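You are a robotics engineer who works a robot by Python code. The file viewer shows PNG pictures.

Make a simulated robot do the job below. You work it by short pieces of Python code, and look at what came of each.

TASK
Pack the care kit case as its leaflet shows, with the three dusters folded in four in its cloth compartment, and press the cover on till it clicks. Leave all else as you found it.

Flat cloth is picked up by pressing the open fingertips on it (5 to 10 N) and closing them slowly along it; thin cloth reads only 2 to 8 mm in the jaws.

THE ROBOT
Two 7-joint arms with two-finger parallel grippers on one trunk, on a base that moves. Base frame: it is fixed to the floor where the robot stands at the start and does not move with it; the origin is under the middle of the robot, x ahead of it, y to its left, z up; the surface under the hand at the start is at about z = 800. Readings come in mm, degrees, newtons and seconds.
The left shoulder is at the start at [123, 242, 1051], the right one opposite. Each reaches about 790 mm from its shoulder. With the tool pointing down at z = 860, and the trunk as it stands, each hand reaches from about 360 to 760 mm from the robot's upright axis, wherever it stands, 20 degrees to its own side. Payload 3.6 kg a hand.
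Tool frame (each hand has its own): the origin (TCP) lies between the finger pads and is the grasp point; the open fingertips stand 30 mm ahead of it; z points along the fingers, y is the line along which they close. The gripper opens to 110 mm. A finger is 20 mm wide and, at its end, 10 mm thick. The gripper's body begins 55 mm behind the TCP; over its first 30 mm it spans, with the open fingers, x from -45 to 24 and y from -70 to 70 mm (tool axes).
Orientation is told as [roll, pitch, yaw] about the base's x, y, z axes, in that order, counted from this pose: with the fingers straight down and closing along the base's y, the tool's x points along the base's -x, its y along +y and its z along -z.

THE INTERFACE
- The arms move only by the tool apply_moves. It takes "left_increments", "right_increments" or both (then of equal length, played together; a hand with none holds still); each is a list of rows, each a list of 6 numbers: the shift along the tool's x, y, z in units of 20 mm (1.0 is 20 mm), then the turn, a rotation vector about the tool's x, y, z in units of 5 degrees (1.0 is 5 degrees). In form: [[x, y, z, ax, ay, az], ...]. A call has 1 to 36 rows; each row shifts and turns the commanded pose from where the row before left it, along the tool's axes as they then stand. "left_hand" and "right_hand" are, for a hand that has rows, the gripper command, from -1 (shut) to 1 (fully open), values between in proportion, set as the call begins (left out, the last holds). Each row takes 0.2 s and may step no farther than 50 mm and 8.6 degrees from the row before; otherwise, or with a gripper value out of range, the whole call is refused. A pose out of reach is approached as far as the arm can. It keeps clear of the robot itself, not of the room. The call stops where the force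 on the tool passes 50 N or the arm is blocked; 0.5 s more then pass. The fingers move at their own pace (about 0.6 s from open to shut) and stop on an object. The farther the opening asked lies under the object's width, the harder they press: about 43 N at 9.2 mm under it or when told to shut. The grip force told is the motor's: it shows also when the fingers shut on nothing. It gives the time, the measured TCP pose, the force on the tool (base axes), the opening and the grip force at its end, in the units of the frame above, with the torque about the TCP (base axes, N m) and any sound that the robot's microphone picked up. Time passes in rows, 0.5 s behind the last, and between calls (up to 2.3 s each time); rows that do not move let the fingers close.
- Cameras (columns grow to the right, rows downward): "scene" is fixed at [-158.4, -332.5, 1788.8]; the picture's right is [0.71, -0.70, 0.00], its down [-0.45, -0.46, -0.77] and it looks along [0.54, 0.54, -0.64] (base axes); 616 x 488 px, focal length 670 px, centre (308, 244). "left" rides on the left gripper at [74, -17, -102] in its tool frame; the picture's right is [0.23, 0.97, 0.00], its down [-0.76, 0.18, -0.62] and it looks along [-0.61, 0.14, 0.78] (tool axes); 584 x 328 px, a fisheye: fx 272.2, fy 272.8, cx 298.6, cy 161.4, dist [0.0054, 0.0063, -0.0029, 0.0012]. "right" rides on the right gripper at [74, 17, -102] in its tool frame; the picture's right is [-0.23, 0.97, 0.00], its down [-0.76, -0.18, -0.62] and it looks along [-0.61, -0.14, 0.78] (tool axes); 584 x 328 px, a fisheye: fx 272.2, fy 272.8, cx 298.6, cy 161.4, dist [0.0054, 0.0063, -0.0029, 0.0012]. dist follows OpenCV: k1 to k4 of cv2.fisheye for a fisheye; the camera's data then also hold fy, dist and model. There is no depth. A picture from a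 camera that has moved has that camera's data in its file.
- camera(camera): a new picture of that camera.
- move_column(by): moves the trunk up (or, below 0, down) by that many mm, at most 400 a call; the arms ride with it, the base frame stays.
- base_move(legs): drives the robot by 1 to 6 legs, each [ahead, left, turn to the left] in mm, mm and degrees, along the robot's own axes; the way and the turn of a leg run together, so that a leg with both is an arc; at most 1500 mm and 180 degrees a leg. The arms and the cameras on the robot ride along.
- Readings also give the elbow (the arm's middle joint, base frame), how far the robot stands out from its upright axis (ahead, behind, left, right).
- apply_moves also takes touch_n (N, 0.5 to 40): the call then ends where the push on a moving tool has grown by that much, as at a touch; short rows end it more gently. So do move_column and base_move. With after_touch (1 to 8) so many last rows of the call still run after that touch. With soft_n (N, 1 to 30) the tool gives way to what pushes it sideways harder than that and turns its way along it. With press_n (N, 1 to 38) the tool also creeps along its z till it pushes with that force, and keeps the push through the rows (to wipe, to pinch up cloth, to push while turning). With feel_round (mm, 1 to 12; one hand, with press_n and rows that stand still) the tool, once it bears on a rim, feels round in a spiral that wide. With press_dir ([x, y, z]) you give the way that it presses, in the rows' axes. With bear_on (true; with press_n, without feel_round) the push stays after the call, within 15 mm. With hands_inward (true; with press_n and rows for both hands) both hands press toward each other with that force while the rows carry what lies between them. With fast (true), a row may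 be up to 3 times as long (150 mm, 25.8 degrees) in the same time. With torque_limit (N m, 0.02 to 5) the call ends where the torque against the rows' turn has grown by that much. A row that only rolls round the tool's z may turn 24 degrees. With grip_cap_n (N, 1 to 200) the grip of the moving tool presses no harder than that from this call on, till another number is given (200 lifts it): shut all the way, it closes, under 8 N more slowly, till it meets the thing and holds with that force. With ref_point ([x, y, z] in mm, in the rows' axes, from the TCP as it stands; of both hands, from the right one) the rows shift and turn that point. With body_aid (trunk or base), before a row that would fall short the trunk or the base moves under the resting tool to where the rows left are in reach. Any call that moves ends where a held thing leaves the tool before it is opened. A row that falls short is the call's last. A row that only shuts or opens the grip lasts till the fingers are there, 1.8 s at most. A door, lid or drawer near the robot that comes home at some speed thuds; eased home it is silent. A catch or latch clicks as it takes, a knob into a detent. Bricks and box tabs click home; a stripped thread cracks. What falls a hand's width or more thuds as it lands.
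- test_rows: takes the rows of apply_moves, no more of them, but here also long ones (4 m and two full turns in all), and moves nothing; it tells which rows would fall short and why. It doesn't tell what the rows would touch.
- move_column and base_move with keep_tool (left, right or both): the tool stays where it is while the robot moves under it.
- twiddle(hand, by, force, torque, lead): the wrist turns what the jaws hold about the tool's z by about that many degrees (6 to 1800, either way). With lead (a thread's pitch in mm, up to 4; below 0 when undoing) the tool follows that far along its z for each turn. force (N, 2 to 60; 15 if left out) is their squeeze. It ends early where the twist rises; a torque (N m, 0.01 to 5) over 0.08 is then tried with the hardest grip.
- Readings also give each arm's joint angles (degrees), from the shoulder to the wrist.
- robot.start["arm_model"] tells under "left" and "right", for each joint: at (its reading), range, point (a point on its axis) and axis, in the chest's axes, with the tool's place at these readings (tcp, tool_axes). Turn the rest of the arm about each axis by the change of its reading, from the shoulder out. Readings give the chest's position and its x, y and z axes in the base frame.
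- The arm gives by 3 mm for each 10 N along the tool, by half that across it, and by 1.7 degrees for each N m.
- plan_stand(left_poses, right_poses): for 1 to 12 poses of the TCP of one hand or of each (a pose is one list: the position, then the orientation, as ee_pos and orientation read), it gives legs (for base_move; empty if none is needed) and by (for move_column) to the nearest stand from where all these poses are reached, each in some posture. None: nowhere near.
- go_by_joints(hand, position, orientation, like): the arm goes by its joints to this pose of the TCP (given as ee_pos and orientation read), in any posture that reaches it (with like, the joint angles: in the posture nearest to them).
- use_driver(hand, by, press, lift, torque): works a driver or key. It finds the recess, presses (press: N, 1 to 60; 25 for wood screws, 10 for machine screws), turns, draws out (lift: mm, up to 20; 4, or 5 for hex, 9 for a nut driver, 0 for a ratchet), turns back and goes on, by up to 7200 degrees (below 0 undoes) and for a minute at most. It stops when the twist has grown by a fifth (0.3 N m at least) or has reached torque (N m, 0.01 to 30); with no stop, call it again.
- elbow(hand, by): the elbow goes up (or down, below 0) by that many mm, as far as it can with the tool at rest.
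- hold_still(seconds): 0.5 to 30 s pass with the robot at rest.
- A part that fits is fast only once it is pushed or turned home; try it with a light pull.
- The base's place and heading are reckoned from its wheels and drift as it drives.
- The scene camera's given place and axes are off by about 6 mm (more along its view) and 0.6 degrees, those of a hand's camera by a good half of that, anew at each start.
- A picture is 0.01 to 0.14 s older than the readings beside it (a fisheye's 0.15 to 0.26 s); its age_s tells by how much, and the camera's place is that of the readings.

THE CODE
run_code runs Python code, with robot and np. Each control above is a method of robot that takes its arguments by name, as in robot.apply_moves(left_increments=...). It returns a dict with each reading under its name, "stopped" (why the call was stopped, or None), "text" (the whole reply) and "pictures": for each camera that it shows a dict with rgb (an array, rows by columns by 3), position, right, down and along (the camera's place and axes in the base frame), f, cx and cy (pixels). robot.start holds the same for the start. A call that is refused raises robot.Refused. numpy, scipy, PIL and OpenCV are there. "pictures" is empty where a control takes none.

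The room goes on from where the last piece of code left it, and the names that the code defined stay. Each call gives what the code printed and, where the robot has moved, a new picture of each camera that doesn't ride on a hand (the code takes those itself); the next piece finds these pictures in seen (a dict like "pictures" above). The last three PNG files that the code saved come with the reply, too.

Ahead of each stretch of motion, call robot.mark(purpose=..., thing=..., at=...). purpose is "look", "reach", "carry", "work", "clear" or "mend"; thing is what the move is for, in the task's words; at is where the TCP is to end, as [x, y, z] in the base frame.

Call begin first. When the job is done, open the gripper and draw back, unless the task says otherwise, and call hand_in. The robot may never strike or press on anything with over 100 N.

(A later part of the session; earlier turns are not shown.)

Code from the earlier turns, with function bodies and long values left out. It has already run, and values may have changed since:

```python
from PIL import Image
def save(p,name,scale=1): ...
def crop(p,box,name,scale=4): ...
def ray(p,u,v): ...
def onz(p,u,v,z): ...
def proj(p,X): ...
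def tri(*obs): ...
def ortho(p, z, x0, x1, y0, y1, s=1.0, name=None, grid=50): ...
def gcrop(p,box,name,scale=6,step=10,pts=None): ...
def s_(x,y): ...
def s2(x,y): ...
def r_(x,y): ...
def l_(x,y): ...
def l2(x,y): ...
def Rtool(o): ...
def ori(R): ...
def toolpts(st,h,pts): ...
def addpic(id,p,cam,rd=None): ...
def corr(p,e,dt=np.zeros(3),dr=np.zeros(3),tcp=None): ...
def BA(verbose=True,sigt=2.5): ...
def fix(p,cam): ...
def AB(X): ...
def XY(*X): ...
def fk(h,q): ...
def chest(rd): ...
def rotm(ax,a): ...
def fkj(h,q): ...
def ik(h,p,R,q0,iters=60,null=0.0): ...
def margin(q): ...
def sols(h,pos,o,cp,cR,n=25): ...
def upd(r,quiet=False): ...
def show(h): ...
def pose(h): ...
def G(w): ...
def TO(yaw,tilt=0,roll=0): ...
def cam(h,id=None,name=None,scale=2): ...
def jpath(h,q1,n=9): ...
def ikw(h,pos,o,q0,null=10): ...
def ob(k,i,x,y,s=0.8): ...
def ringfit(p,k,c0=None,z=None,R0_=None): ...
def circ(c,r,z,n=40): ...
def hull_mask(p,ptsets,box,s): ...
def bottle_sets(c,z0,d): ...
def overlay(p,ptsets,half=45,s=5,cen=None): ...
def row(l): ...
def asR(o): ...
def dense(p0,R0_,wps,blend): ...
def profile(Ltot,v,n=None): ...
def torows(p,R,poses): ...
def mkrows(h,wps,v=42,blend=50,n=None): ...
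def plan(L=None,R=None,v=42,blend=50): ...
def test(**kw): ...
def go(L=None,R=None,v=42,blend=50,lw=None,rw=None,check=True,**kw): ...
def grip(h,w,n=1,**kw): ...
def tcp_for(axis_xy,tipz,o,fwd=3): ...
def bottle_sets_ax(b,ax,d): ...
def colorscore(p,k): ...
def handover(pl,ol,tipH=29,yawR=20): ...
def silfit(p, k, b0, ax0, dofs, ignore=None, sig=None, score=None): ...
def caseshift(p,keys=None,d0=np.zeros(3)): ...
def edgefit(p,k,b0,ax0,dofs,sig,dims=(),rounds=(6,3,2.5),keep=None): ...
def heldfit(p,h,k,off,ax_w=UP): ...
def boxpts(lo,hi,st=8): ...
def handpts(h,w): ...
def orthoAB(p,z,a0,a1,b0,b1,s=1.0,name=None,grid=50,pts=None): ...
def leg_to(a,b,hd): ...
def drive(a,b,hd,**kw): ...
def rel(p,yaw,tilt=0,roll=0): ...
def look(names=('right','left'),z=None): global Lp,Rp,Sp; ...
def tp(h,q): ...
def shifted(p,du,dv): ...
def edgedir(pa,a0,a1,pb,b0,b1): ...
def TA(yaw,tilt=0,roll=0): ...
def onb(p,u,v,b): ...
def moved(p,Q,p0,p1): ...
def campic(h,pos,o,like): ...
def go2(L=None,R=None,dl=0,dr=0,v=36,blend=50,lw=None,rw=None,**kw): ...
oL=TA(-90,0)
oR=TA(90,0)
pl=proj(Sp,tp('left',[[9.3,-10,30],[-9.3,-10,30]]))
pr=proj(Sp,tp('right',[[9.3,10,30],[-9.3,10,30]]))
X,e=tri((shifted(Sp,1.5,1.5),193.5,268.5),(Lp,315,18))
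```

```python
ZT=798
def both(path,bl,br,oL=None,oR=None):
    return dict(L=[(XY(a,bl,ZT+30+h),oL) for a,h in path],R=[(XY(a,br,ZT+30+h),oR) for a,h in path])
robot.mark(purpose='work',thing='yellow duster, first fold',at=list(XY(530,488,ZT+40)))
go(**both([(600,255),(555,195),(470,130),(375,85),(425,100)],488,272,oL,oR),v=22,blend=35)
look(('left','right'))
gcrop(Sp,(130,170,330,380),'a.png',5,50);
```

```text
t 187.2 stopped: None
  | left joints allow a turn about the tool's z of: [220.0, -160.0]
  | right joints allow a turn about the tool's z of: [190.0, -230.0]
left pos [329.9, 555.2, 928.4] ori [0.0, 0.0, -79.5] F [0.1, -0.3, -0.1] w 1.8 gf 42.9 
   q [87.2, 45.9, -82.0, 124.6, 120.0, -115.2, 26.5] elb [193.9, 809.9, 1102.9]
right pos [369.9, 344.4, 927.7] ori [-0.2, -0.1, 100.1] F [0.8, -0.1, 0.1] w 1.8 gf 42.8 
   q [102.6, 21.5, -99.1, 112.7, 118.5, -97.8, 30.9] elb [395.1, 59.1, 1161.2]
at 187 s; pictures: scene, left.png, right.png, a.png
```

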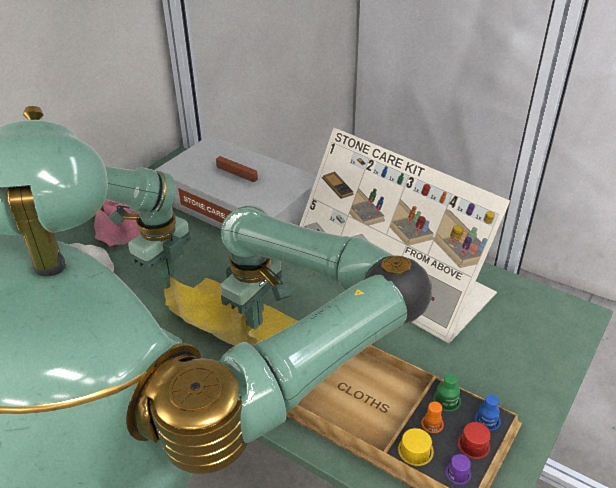

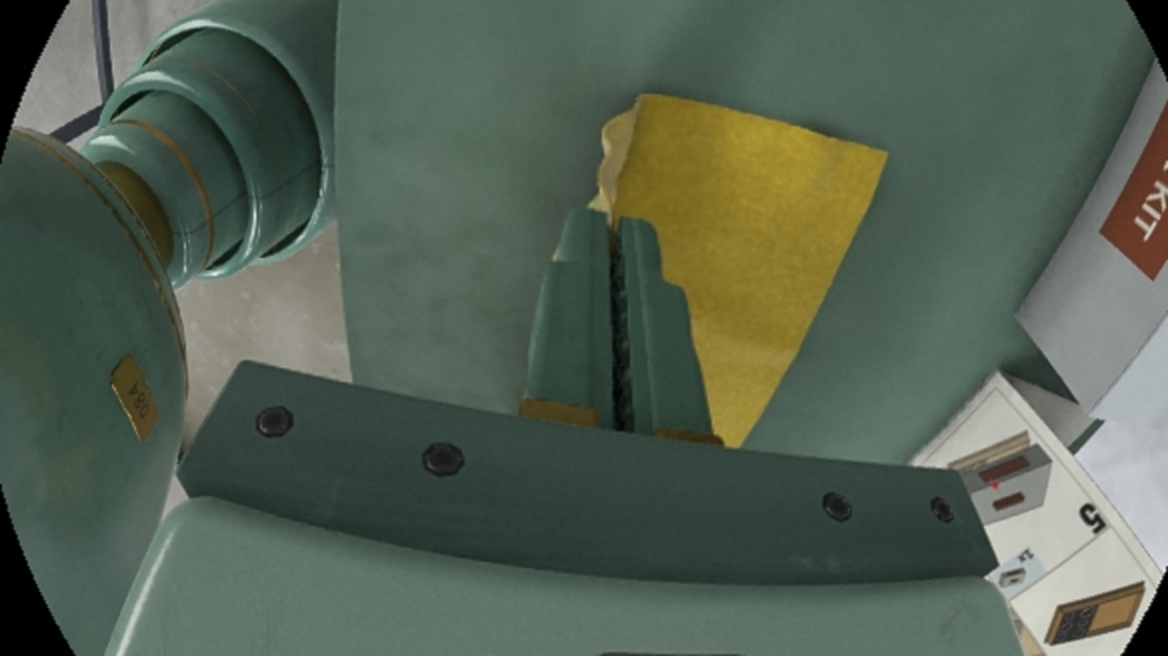

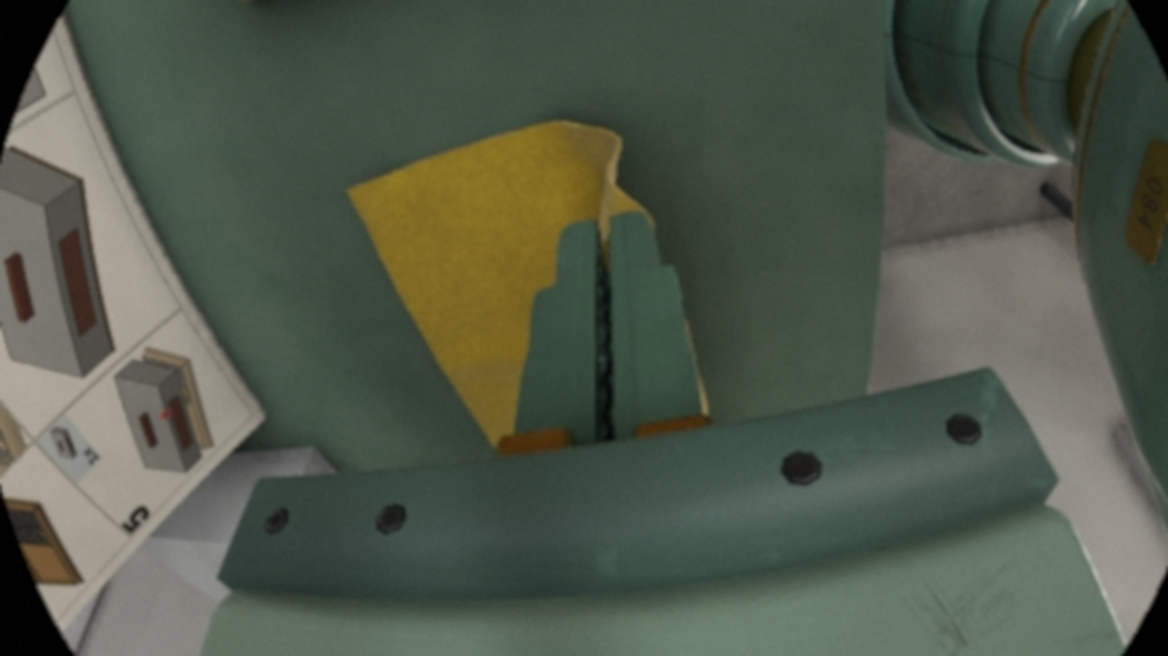

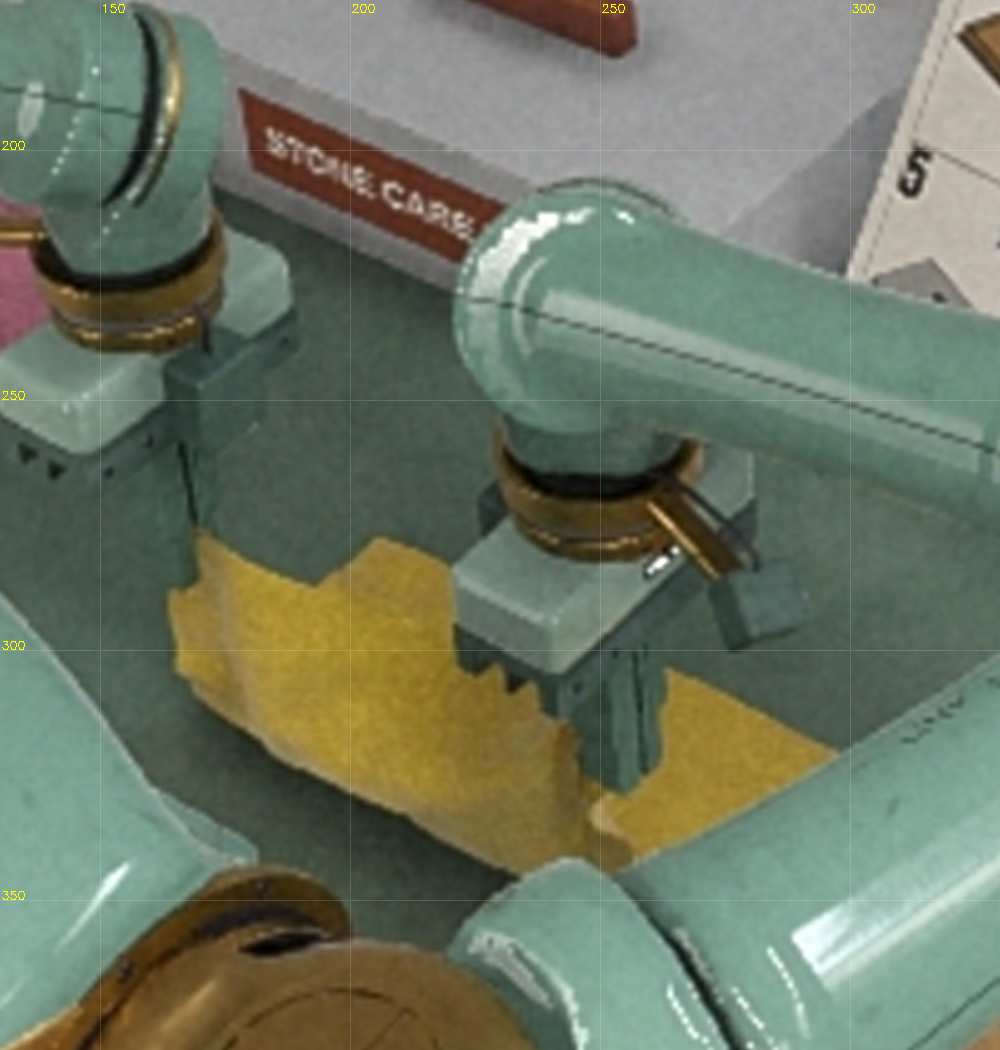

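```python
cl=AB(onz(Lp,443.3,76.5,800)); cr=AB(onz(Rp,173.7,95,800)); print(cl,cr,np.linalg.norm(cl-cr))
print(AB(onz(Lp,322,47,802)),AB(onz(Rp,281,60.5,802)),AB(onz(Sp,205.5,277.5,800)))
```

```text
[556.2 517.5 800. ] [551.1 267.1 800. ] 250.4888209446006
[437.1 509.7 802. ] [442.9 264.  802. ] [549.7 511.7 800. ]
at 187 s; pictures: none, as the robot has not moved
```

```python
go(**both([(475,92),(512,62),(532,30),(537,11)],503,281,oL,oR),v=18,blend=25)
look(('left','right'))
```

```text
t 190.3 stopped: None
  | left joints allow a turn about the tool's z of: [170.0, -180.0]
  | right joints allow a turn about the tool's z of: [190.0, -180.0]
left pos [437.9, 590.5, 839.3] ori [-0.4, 0.1, -79.8] F [-0.3, -0.2, 1.5] w 1.8 gf 43.2 
   q [74.8, 36.3, -76.2, 92.9, 104.9, -108.7, -0.7] elb [212.8, 770.9, 1044.0]
right pos [478.1, 372.0, 838.7] ori [0.0, -0.1, 100.2] F [0.5, -0.1, 0.1] w 1.8 gf 42.7 
   q [89.3, 13.3, -97.2, 79.7, 109.4, -94.0, 5.9] elb [389.9, 103.0, 1090.0]
at 190 s; pictures: scene, left.png, right.png
```

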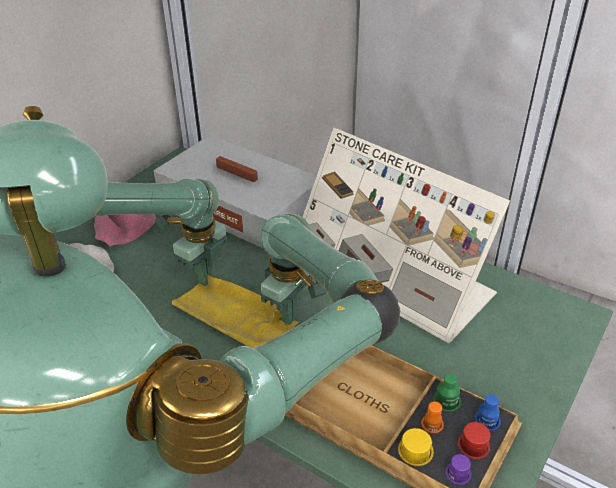

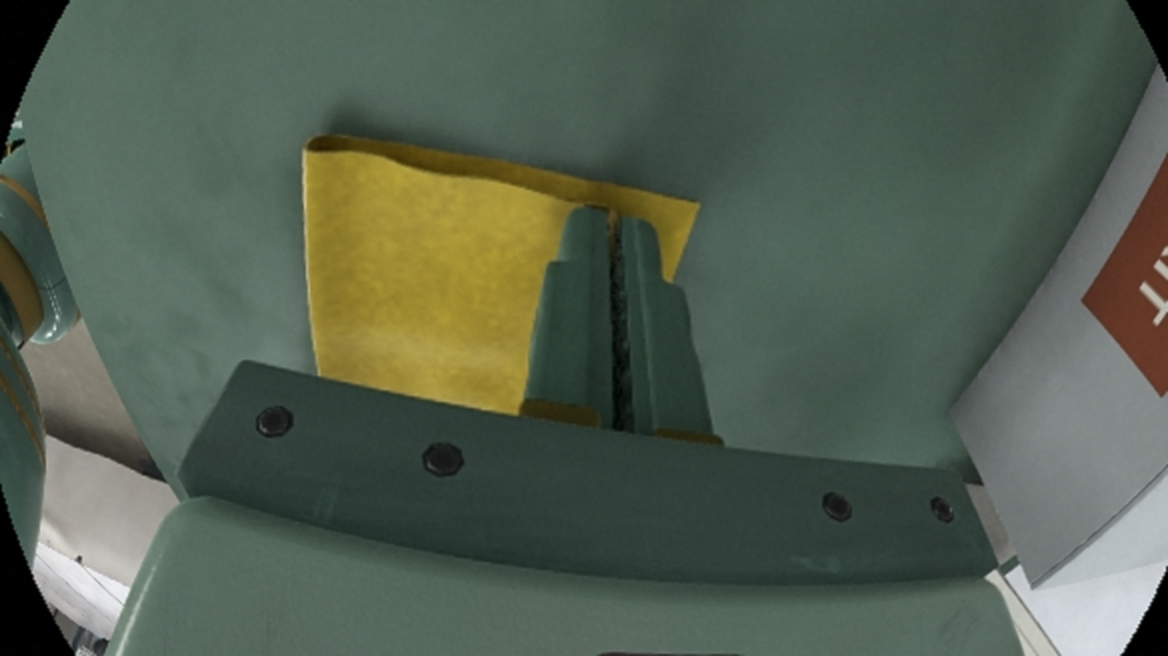

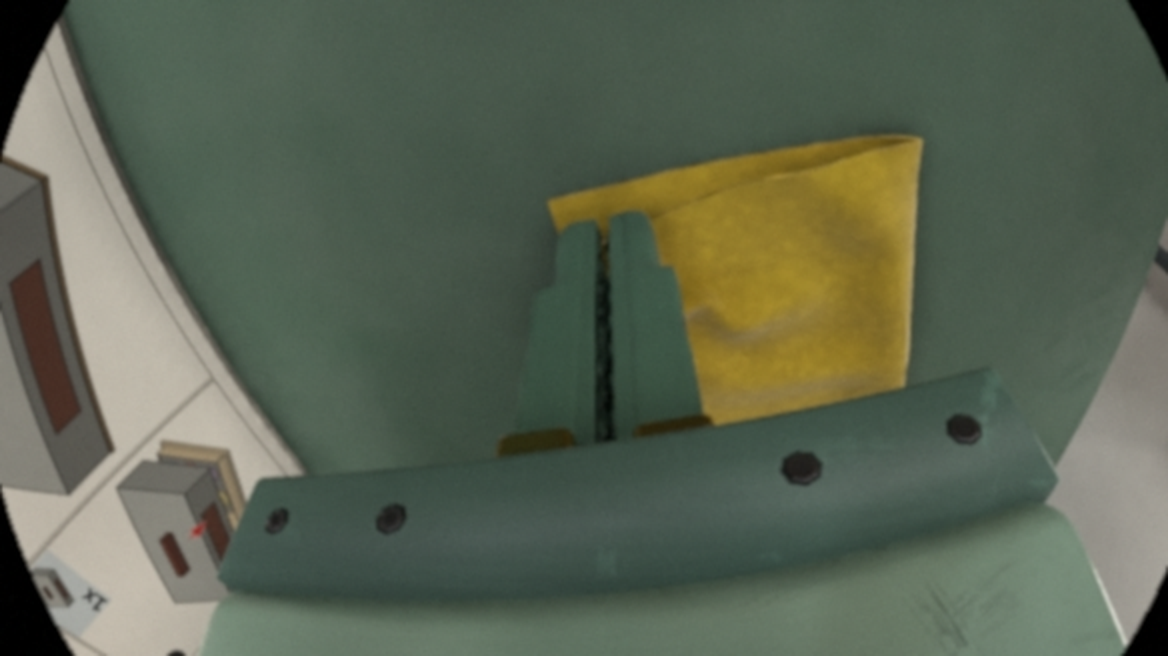

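```python
robot.mark(purpose='clear',thing='yellow duster',at=list(XY(545,503,880)))
upd(robot.apply_moves(left_increments=[[0.]*6]*2,right_increments=[[0.]*6]*2,left_hand=G(22),right_hand=G(22)))
robot.mark(purpose='reach',thing='middle of the folded yellow duster',at=list(XY(492,392,830)))
go(L=[(XY(545,503,885),oL),(XY(495,600,915),TA(-90,15))],R=[(XY(545,281,885),oR),(XY(490,392,915),TA(0,0))],v=30,blend=30)
look(('left','right'))
orthoAB(Rp,802,380,620,230,560,3,'a.png',20);
```

```text
t 191.4 stopped: None
  | left joints allow a turn about the tool's z of: [170.0, -180.0]
  | right joints allow a turn about the tool's z of: [190.0, -180.0]
t 196.2 stopped: None
  | left joints allow a turn about the tool's z of: [190.0, -190.0]
  | right joints allow a turn about the tool's z of: [90.0, -310.0]
left pos [378.8, 679.1, 915.1] ori [0.4, -15.2, -80.0] F [1.0, -0.5, 0.0] w 21.9 gf 0.0 
   q [72.1, 61.8, -64.2, 107.0, 120.1, -101.0, -17.1] elb [108.8, 855.0, 1083.9]
right pos [412.2, 474.0, 915.8] ori [0.0, -0.1, 10.4] F [0.3, -0.3, 0.1] w 21.9 gf 0.1 
   q [107.7, -4.4, -108.6, 77.5, 127.2, -87.0, 104.0] elb [378.1, 197.0, 1184.2]
at 196 s; pictures: scene, left.png, right.png, a.png
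```

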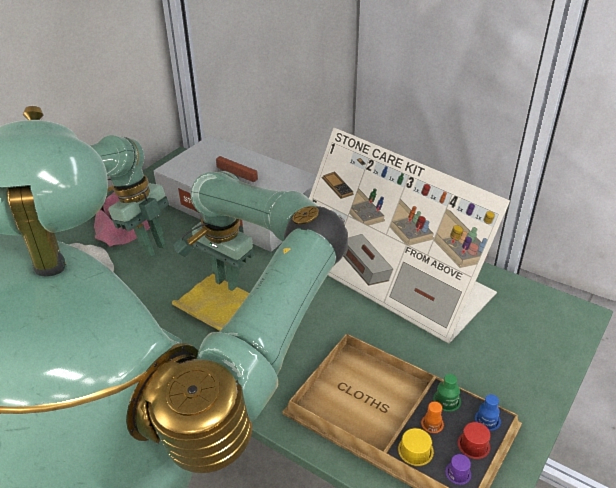

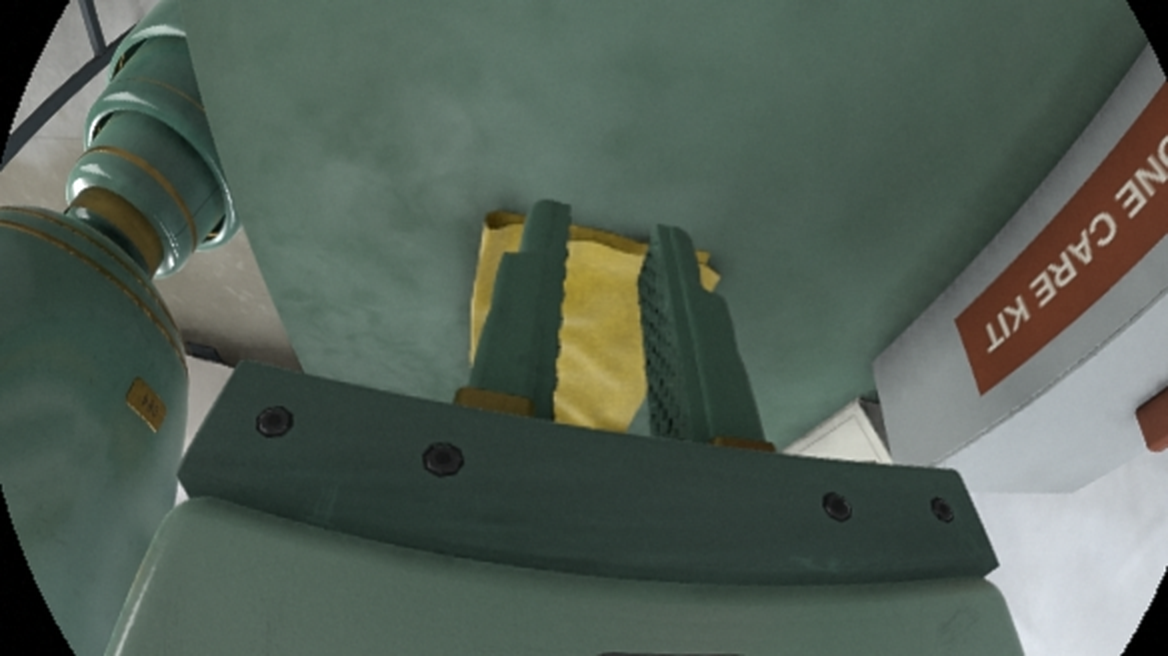

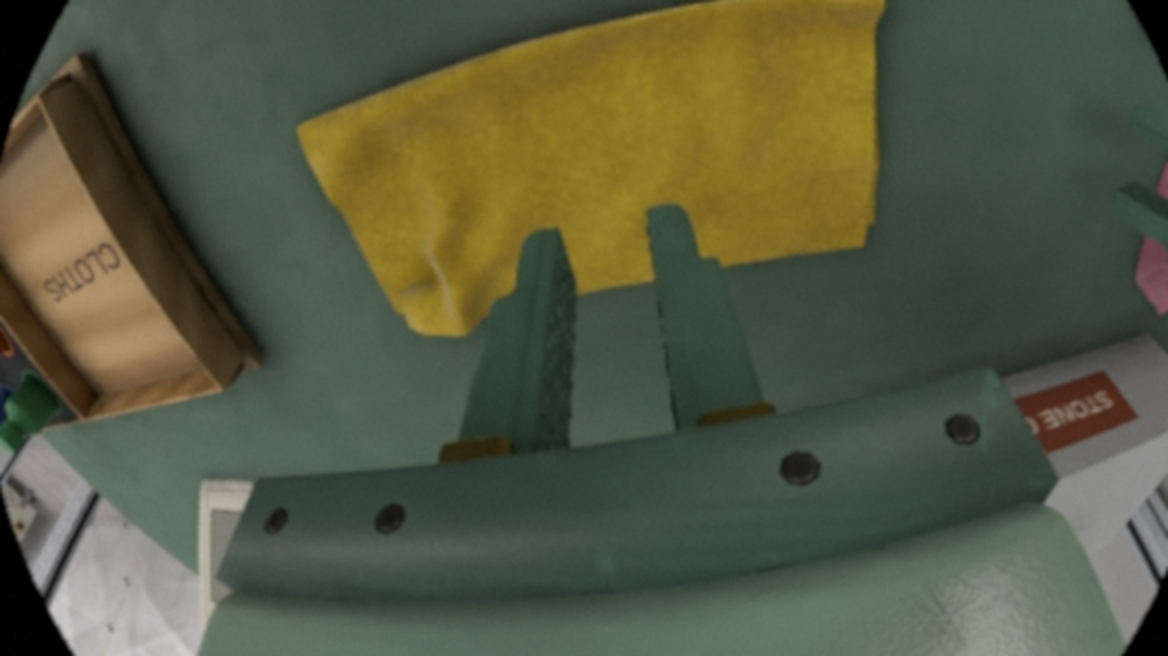

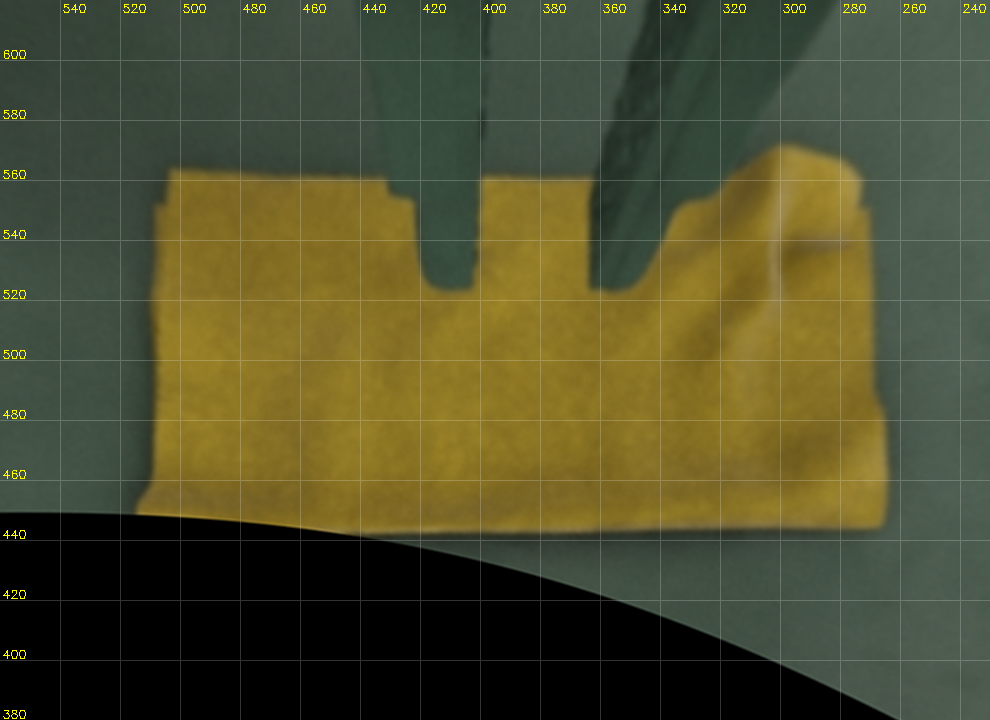

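```python
robot.mark(purpose='reach',thing='middle of the folded yellow duster',at=list(XY(499,389,830)))
go(R=[(XY(499,389,850),TA(0,0))],v=22,rw=50)
r=upd(robot.apply_moves(right_increments=[[0,0,0.15,0,0,0]]*4+[[0.]*6]*3,press_n=7)); show('right')
look(('left','right'))
```

```text
t 197.5 stopped: None
  | right joints allow a turn about the tool's z of: [100.0, -280.0]
right pos [421.7, 471.2, 850.2] ori [-0.1, 0.0, 10.4] F [0.4, -0.2, 0.0] w 49.8 gf 0.2 
   q [100.5, -5.8, -112.7, 72.4, 120.7, -81.1, 99.5] elb [377.1, 204.1, 1143.0]
t 199.1 stopped: None
  | right joints allow a turn about the tool's z of: [90.0, -280.0]
right pos [421.5, 471.3, 828.0] ori [-0.3, -0.1, 10.5] F [0.5, 0.6, 8.3] w 49.8 gf 0.1 
   q [97.7, -6.6, -113.7, 70.3, 118.4, -79.8, 98.5] elb [374.1, 208.0, 1126.9]
at 199 s; pictures: scene, left.png, right.png
```

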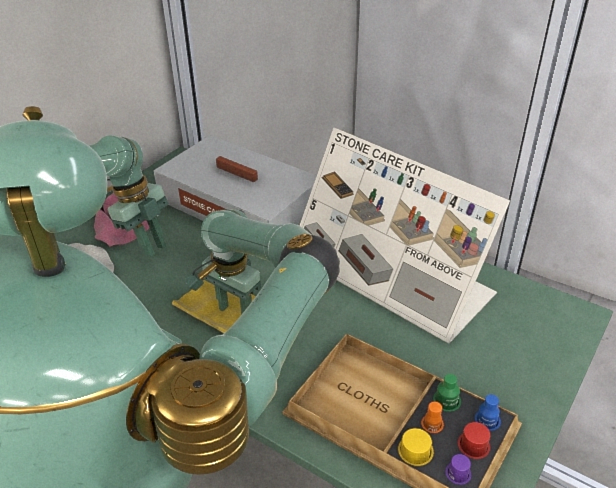

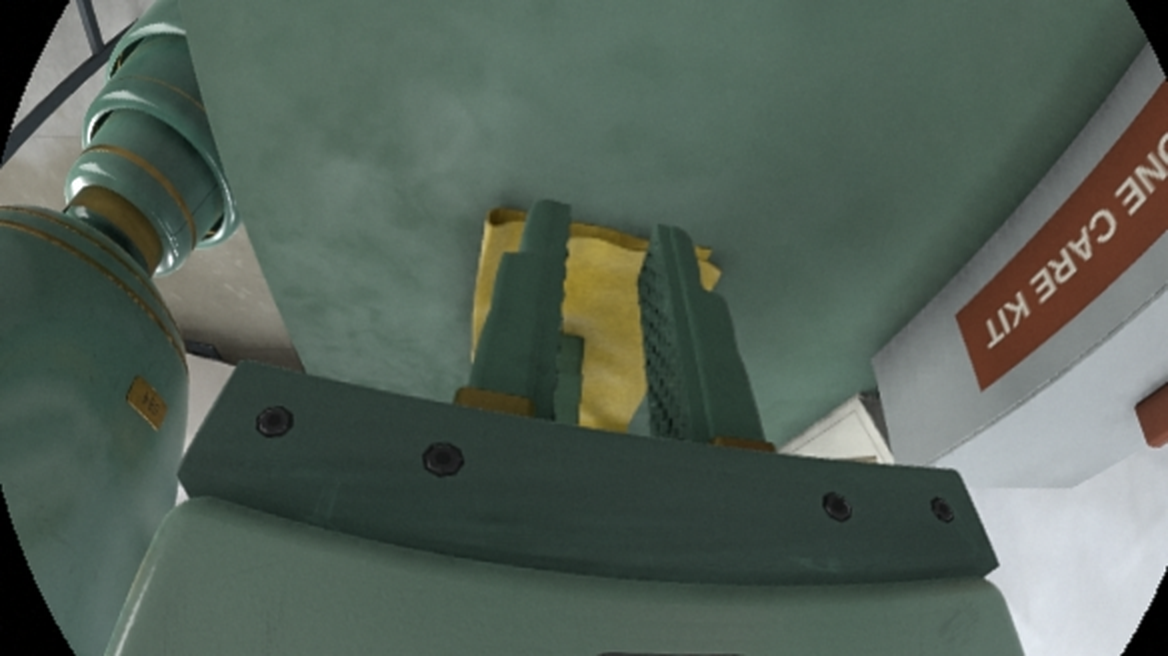

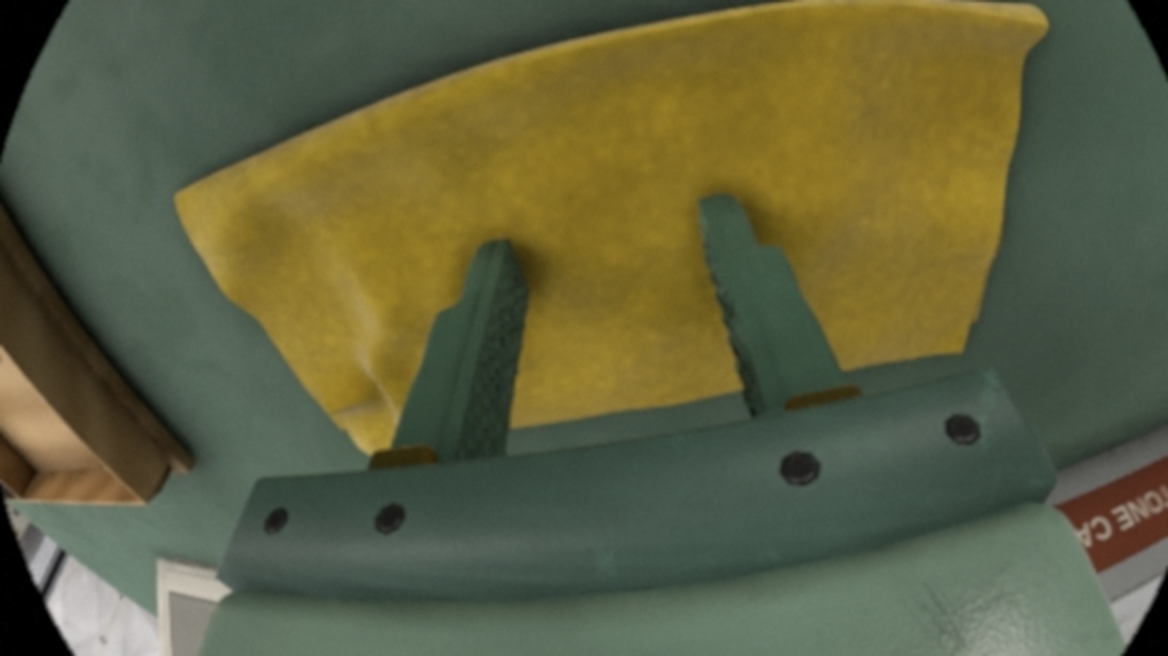

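```python
robot.mark(purpose='work',thing='yellow duster, second fold',at=list(XY(499,389,828)))
r=upd(robot.apply_moves(right_increments=[[0.]*6]*10,right_hand=-1,press_n=7,grip_cap_n=20)); show('right')
look(('left','right'))
```

```text
t 203.5 stopped: None
  | right joints allow a turn about the tool's z of: [90.0, -280.0]
right pos [421.4, 471.8, 828.5] ori [-0.1, -0.1, 10.4] F [0.2, 0.4, 7.2] w 7.2 gf 17.8 
   q [97.7, -6.5, -113.5, 70.4, 118.3, -79.7, 98.5] elb [375.0, 207.2, 1127.0]
at 204 s; pictures: scene, left.png, right.png
```

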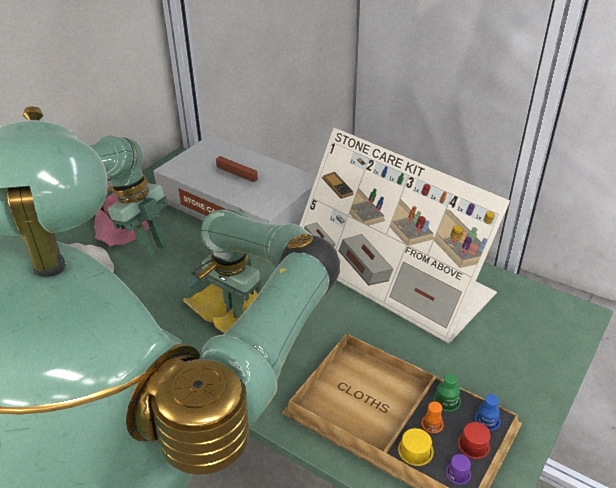

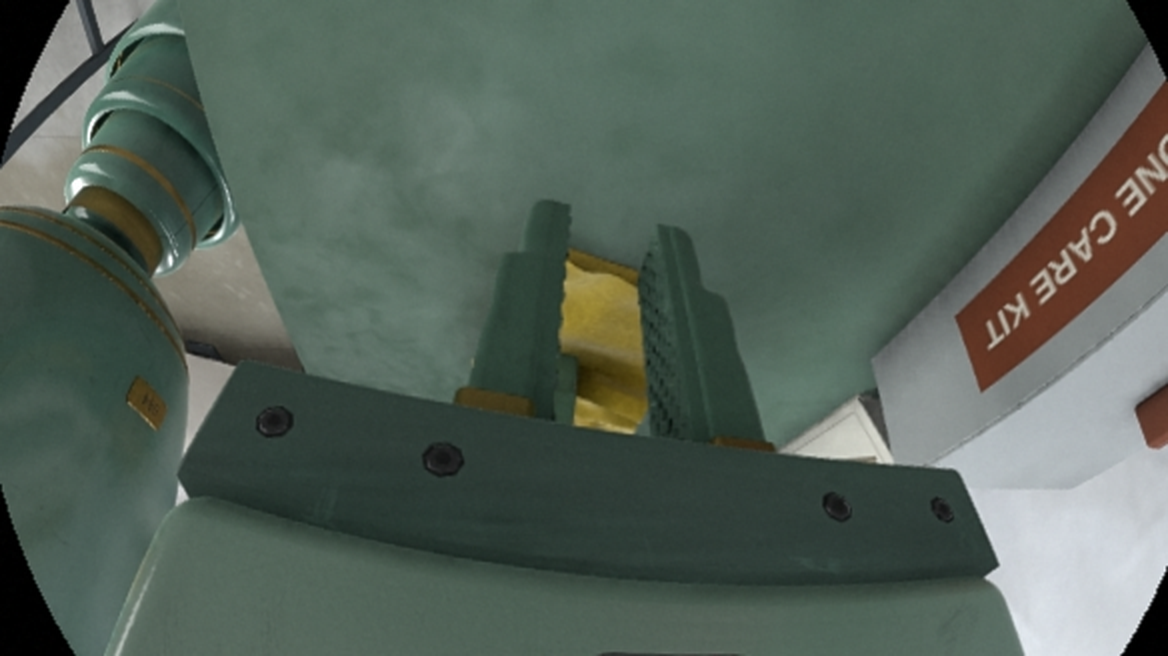

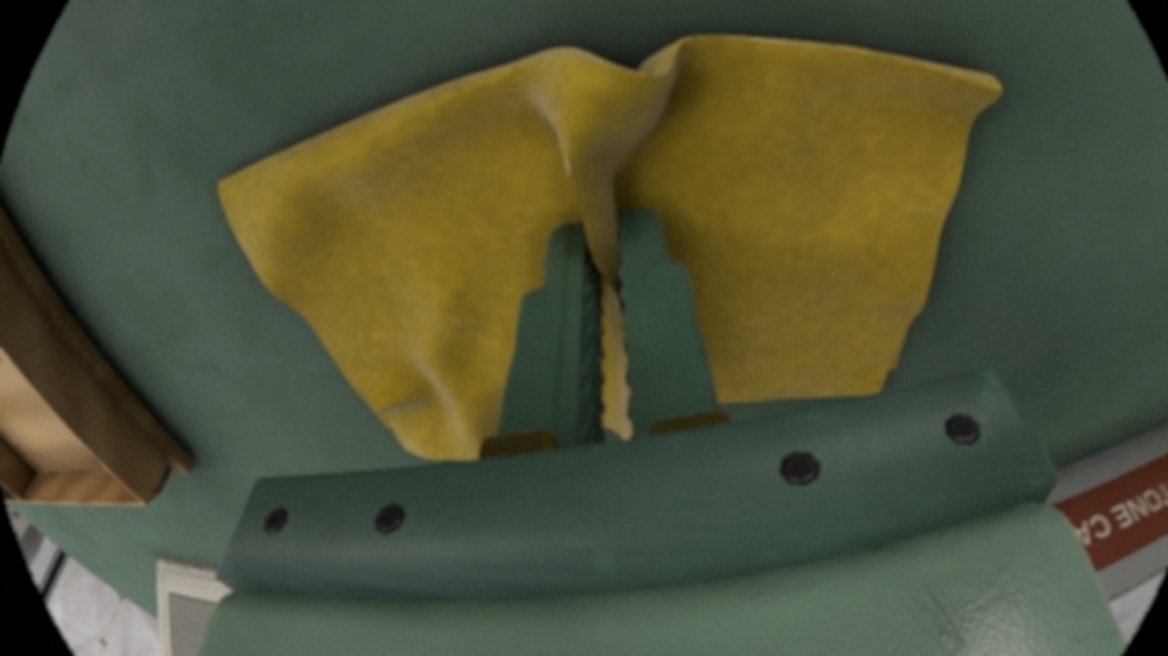

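```python
pR,RR_=pose('right')
robot.mark(purpose='carry',thing='folded yellow duster',at=list(XY(460,110,845)))
go(R=[(pR+[0,0,150],None)],v=16,grip_cap_n=40)
look(('left','right'))
gcrop(Sp,(150,200,290,350),'a.png',6,50);
```

```text
t 206.3 stopped: None
  | right joints allow a turn about the tool's z of: [90.0, -310.0]
right pos [422.0, 471.1, 976.2] ori [-0.1, 0.0, 10.3] F [0.6, 0.0, -0.2] w 3.0 gf 42.9 
   q [114.0, -3.2, -105.5, 76.7, 135.4, -93.1, 103.6] elb [373.9, 190.0, 1218.9]
at 207 s; pictures: scene, left.png, right.png, a.png
```

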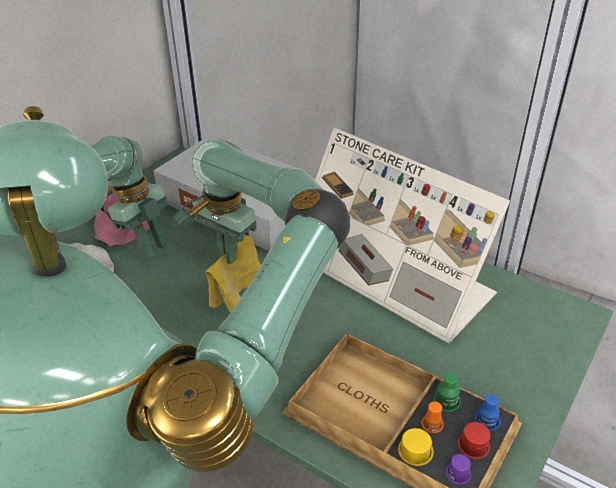

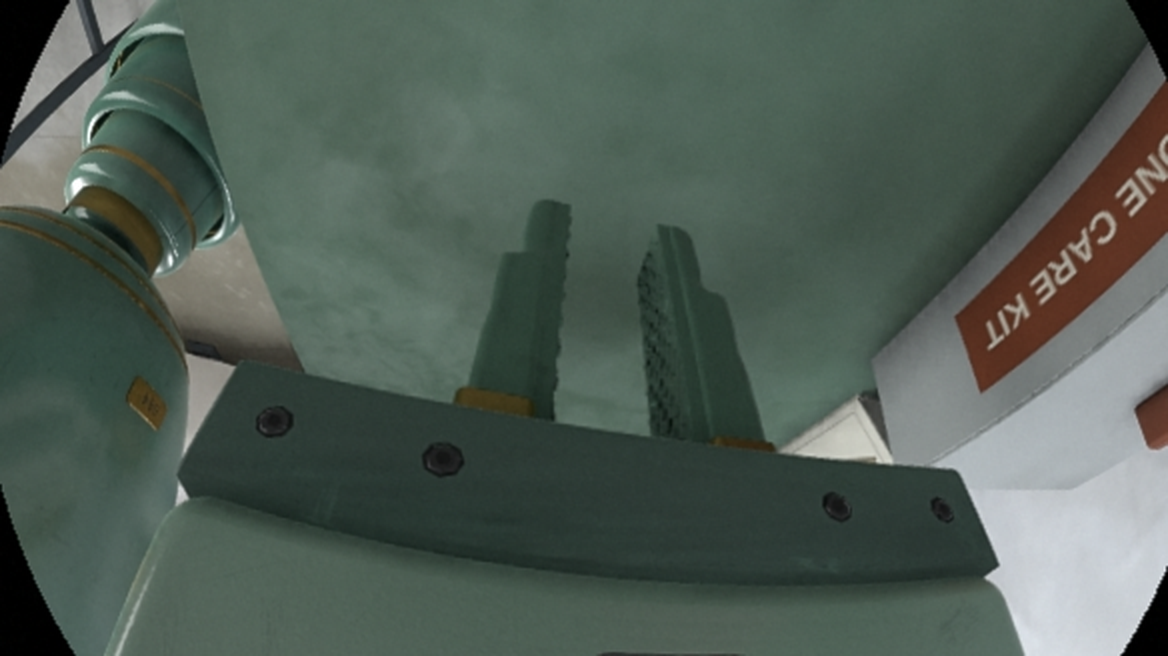

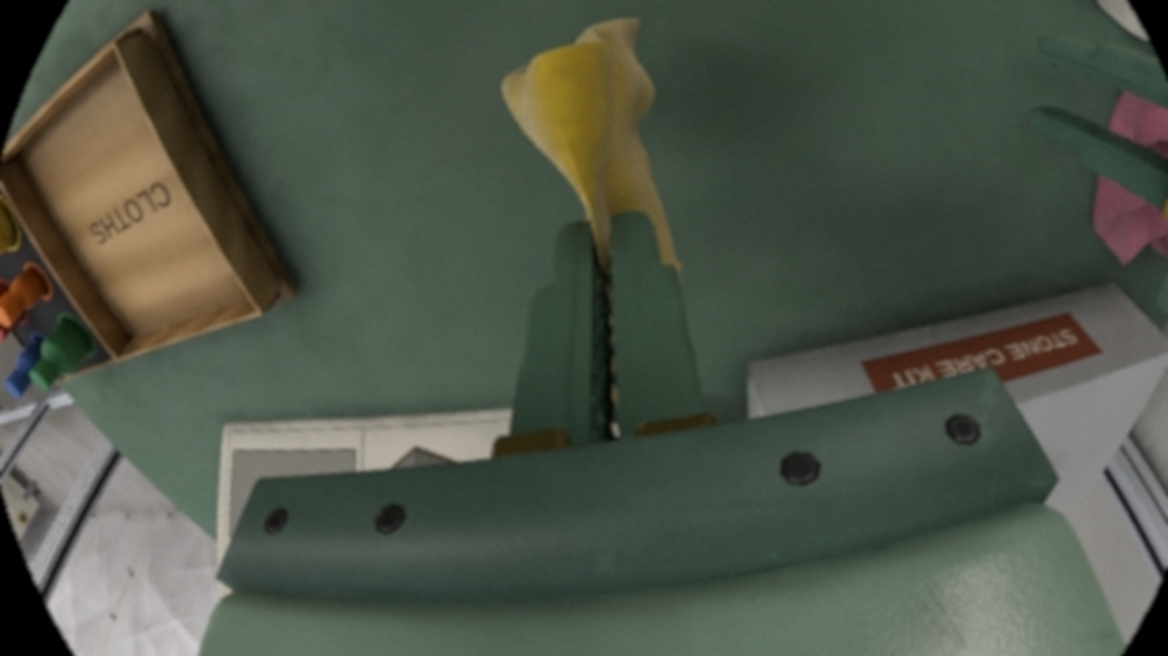

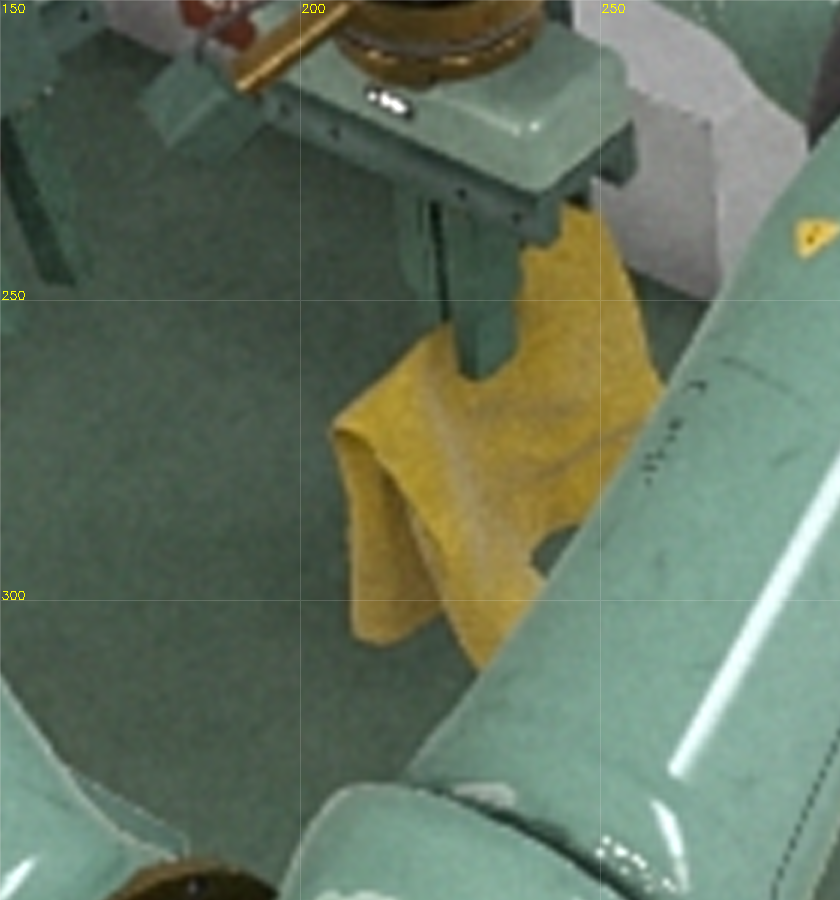

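```python
go(R=[(XY(485,300,992),None),(XY(462,60,985),None)],v=30,blend=60)
look(('right',))
gcrop(Sp,(280,270,450,450),'a.png',6,50);
```

```text
t 210.4 stopped: None
  | right joints allow a turn about the tool's z of: [100.0, -300.0]
right pos [443.1, 141.6, 983.9] ori [0.2, 0.2, 10.4] F [0.3, 0.0, -0.1] w 3.0 gf 42.5 
   q [120.9, 55.9, -111.0, 117.1, 128.7, -97.9, 87.9] elb [311.0, -114.2, 1212.2]
at 211 s; pictures: scene, right.png, a.png
```

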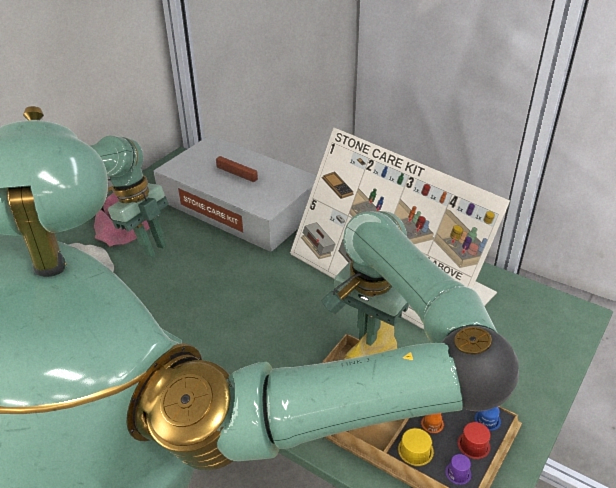

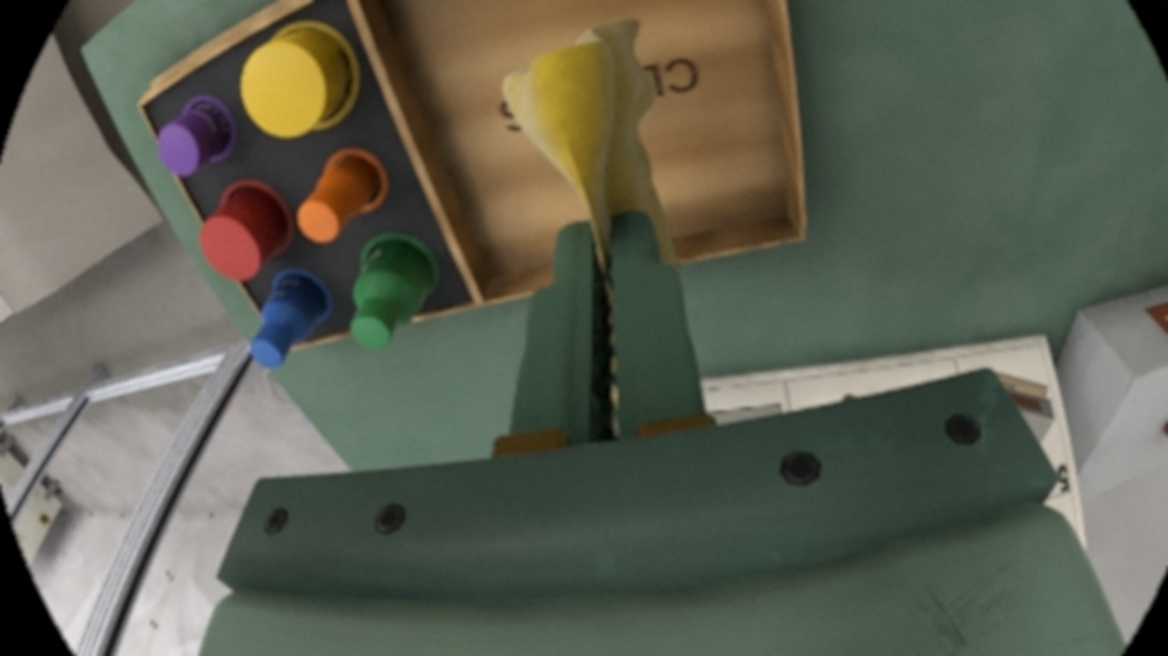

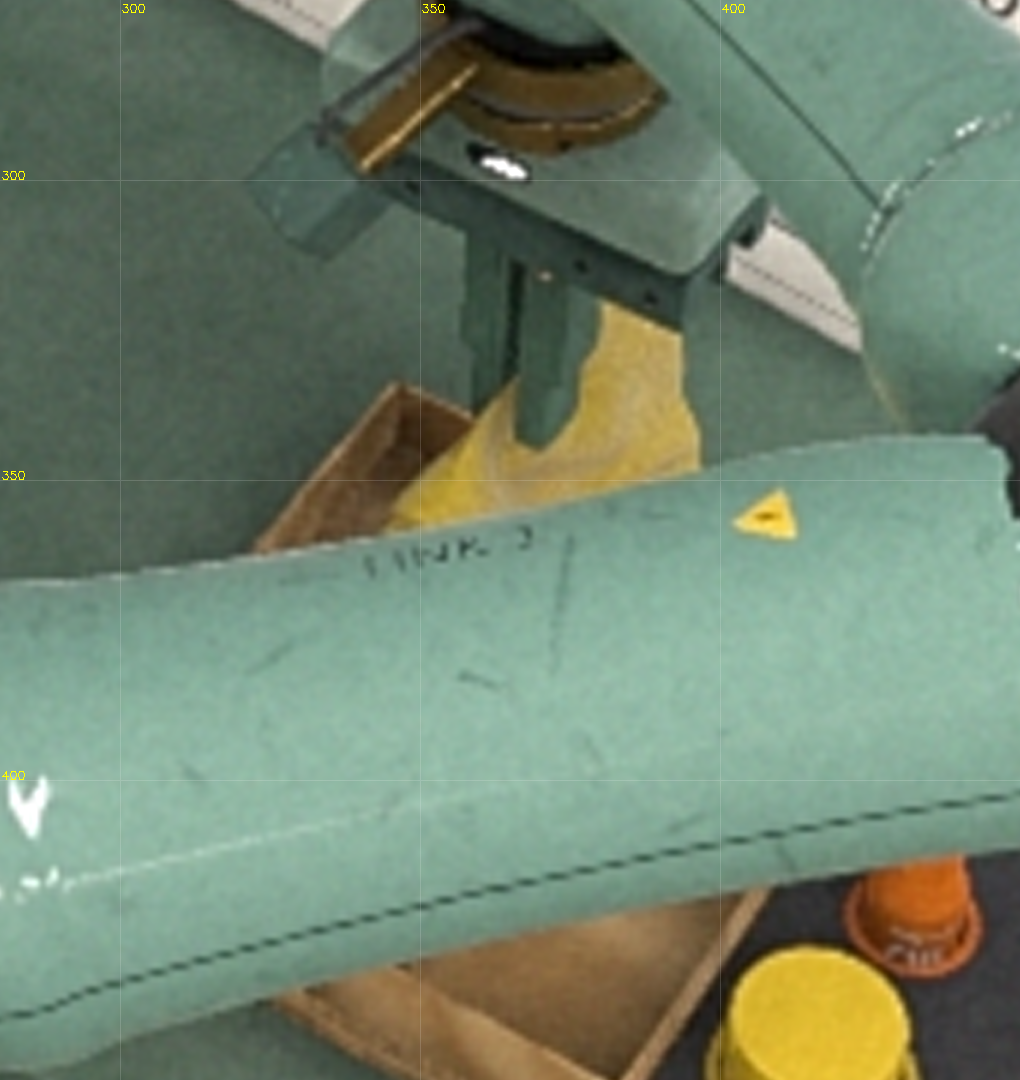

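```python
print(AB(onz(Rp,403,120,830)),AB(onz(Rp,240,152,830)),AB(onz(Rp,393,0,830)),AB(onz(Rp,176,0,830)))
go(R=[(XY(460,5,955),None),(XY(460,12,936),None),(XY(460,55,905),None),(XY(460,95,868),None),(XY(460,108,848),None)],v=14,blend=20)
look(('right',))
```

```text
[551.2 154.9 830. ] [551.7 -33.4 830. ] [421.6 153.9 830. ] [372.4 -36.6 830. ]
t 215.2 stopped: None
  | right joints allow a turn about the tool's z of: [80.0, -270.0]
right pos [432.9, 187.8, 847.5] ori [-0.3, -0.1, 10.0] F [0.1, -0.3, 1.1] w 3.0 gf 42.9 
   q [102.3, 45.6, -114.6, 113.4, 104.7, -81.1, 92.2] elb [353.0, -67.0, 1148.0]
at 215 s; pictures: scene, right.png
```

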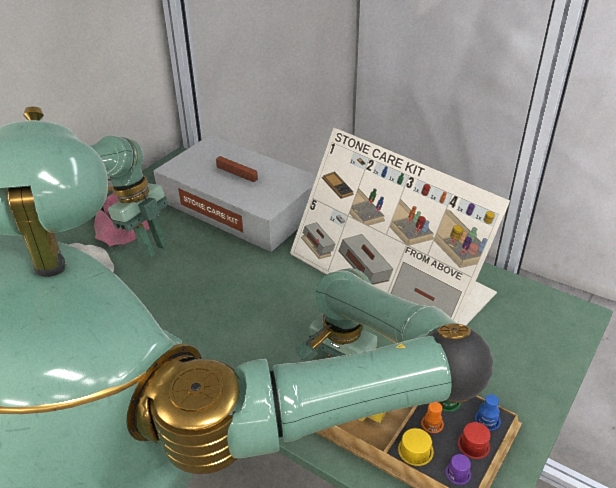

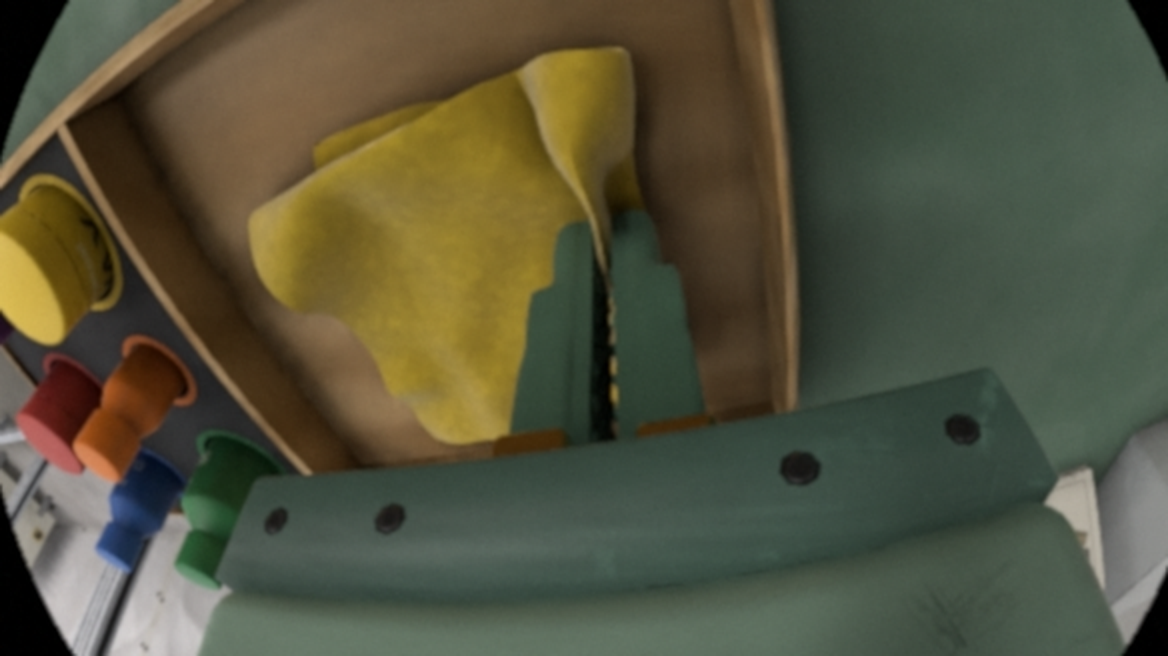

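```python
robot.mark(purpose='clear',thing='folded yellow duster',at=list(XY(460,100,960)))
grip('right',26,2,grip_cap_n=200)
go(R=[(XY(460,116,890),None),(XY(470,110,965),None)],v=24,blend=20)
look(('right',))
orthoAB(Rp,812,350,580,-60,180,4,'a.png',20);
```

```text
t 216.2 stopped: None
  | right joints allow a turn about the tool's z of: [80.0, -270.0]
right pos [433.7, 188.0, 848.0] ori [0.1, 0.3, 10.0] F [0.4, -0.1, -0.2] w 26.1 gf 0.1 
   q [102.2, 45.8, -114.4, 113.1, 105.3, -80.9, 91.5] elb [352.9, -68.0, 1148.2]
t 218.2 stopped: None
  | right joints allow a turn about the tool's z of: [100.0, -300.0]
right pos [441.4, 192.6, 965.3] ori [0.1, 0.2, 9.9] F [0.2, 0.0, -0.1] w 26.1 gf 0.1 
   q [117.7, 46.9, -110.8, 115.2, 125.7, -93.1, 93.1] elb [342.0, -74.0, 1212.0]
at 218 s; pictures: scene, right.png, a.png
```

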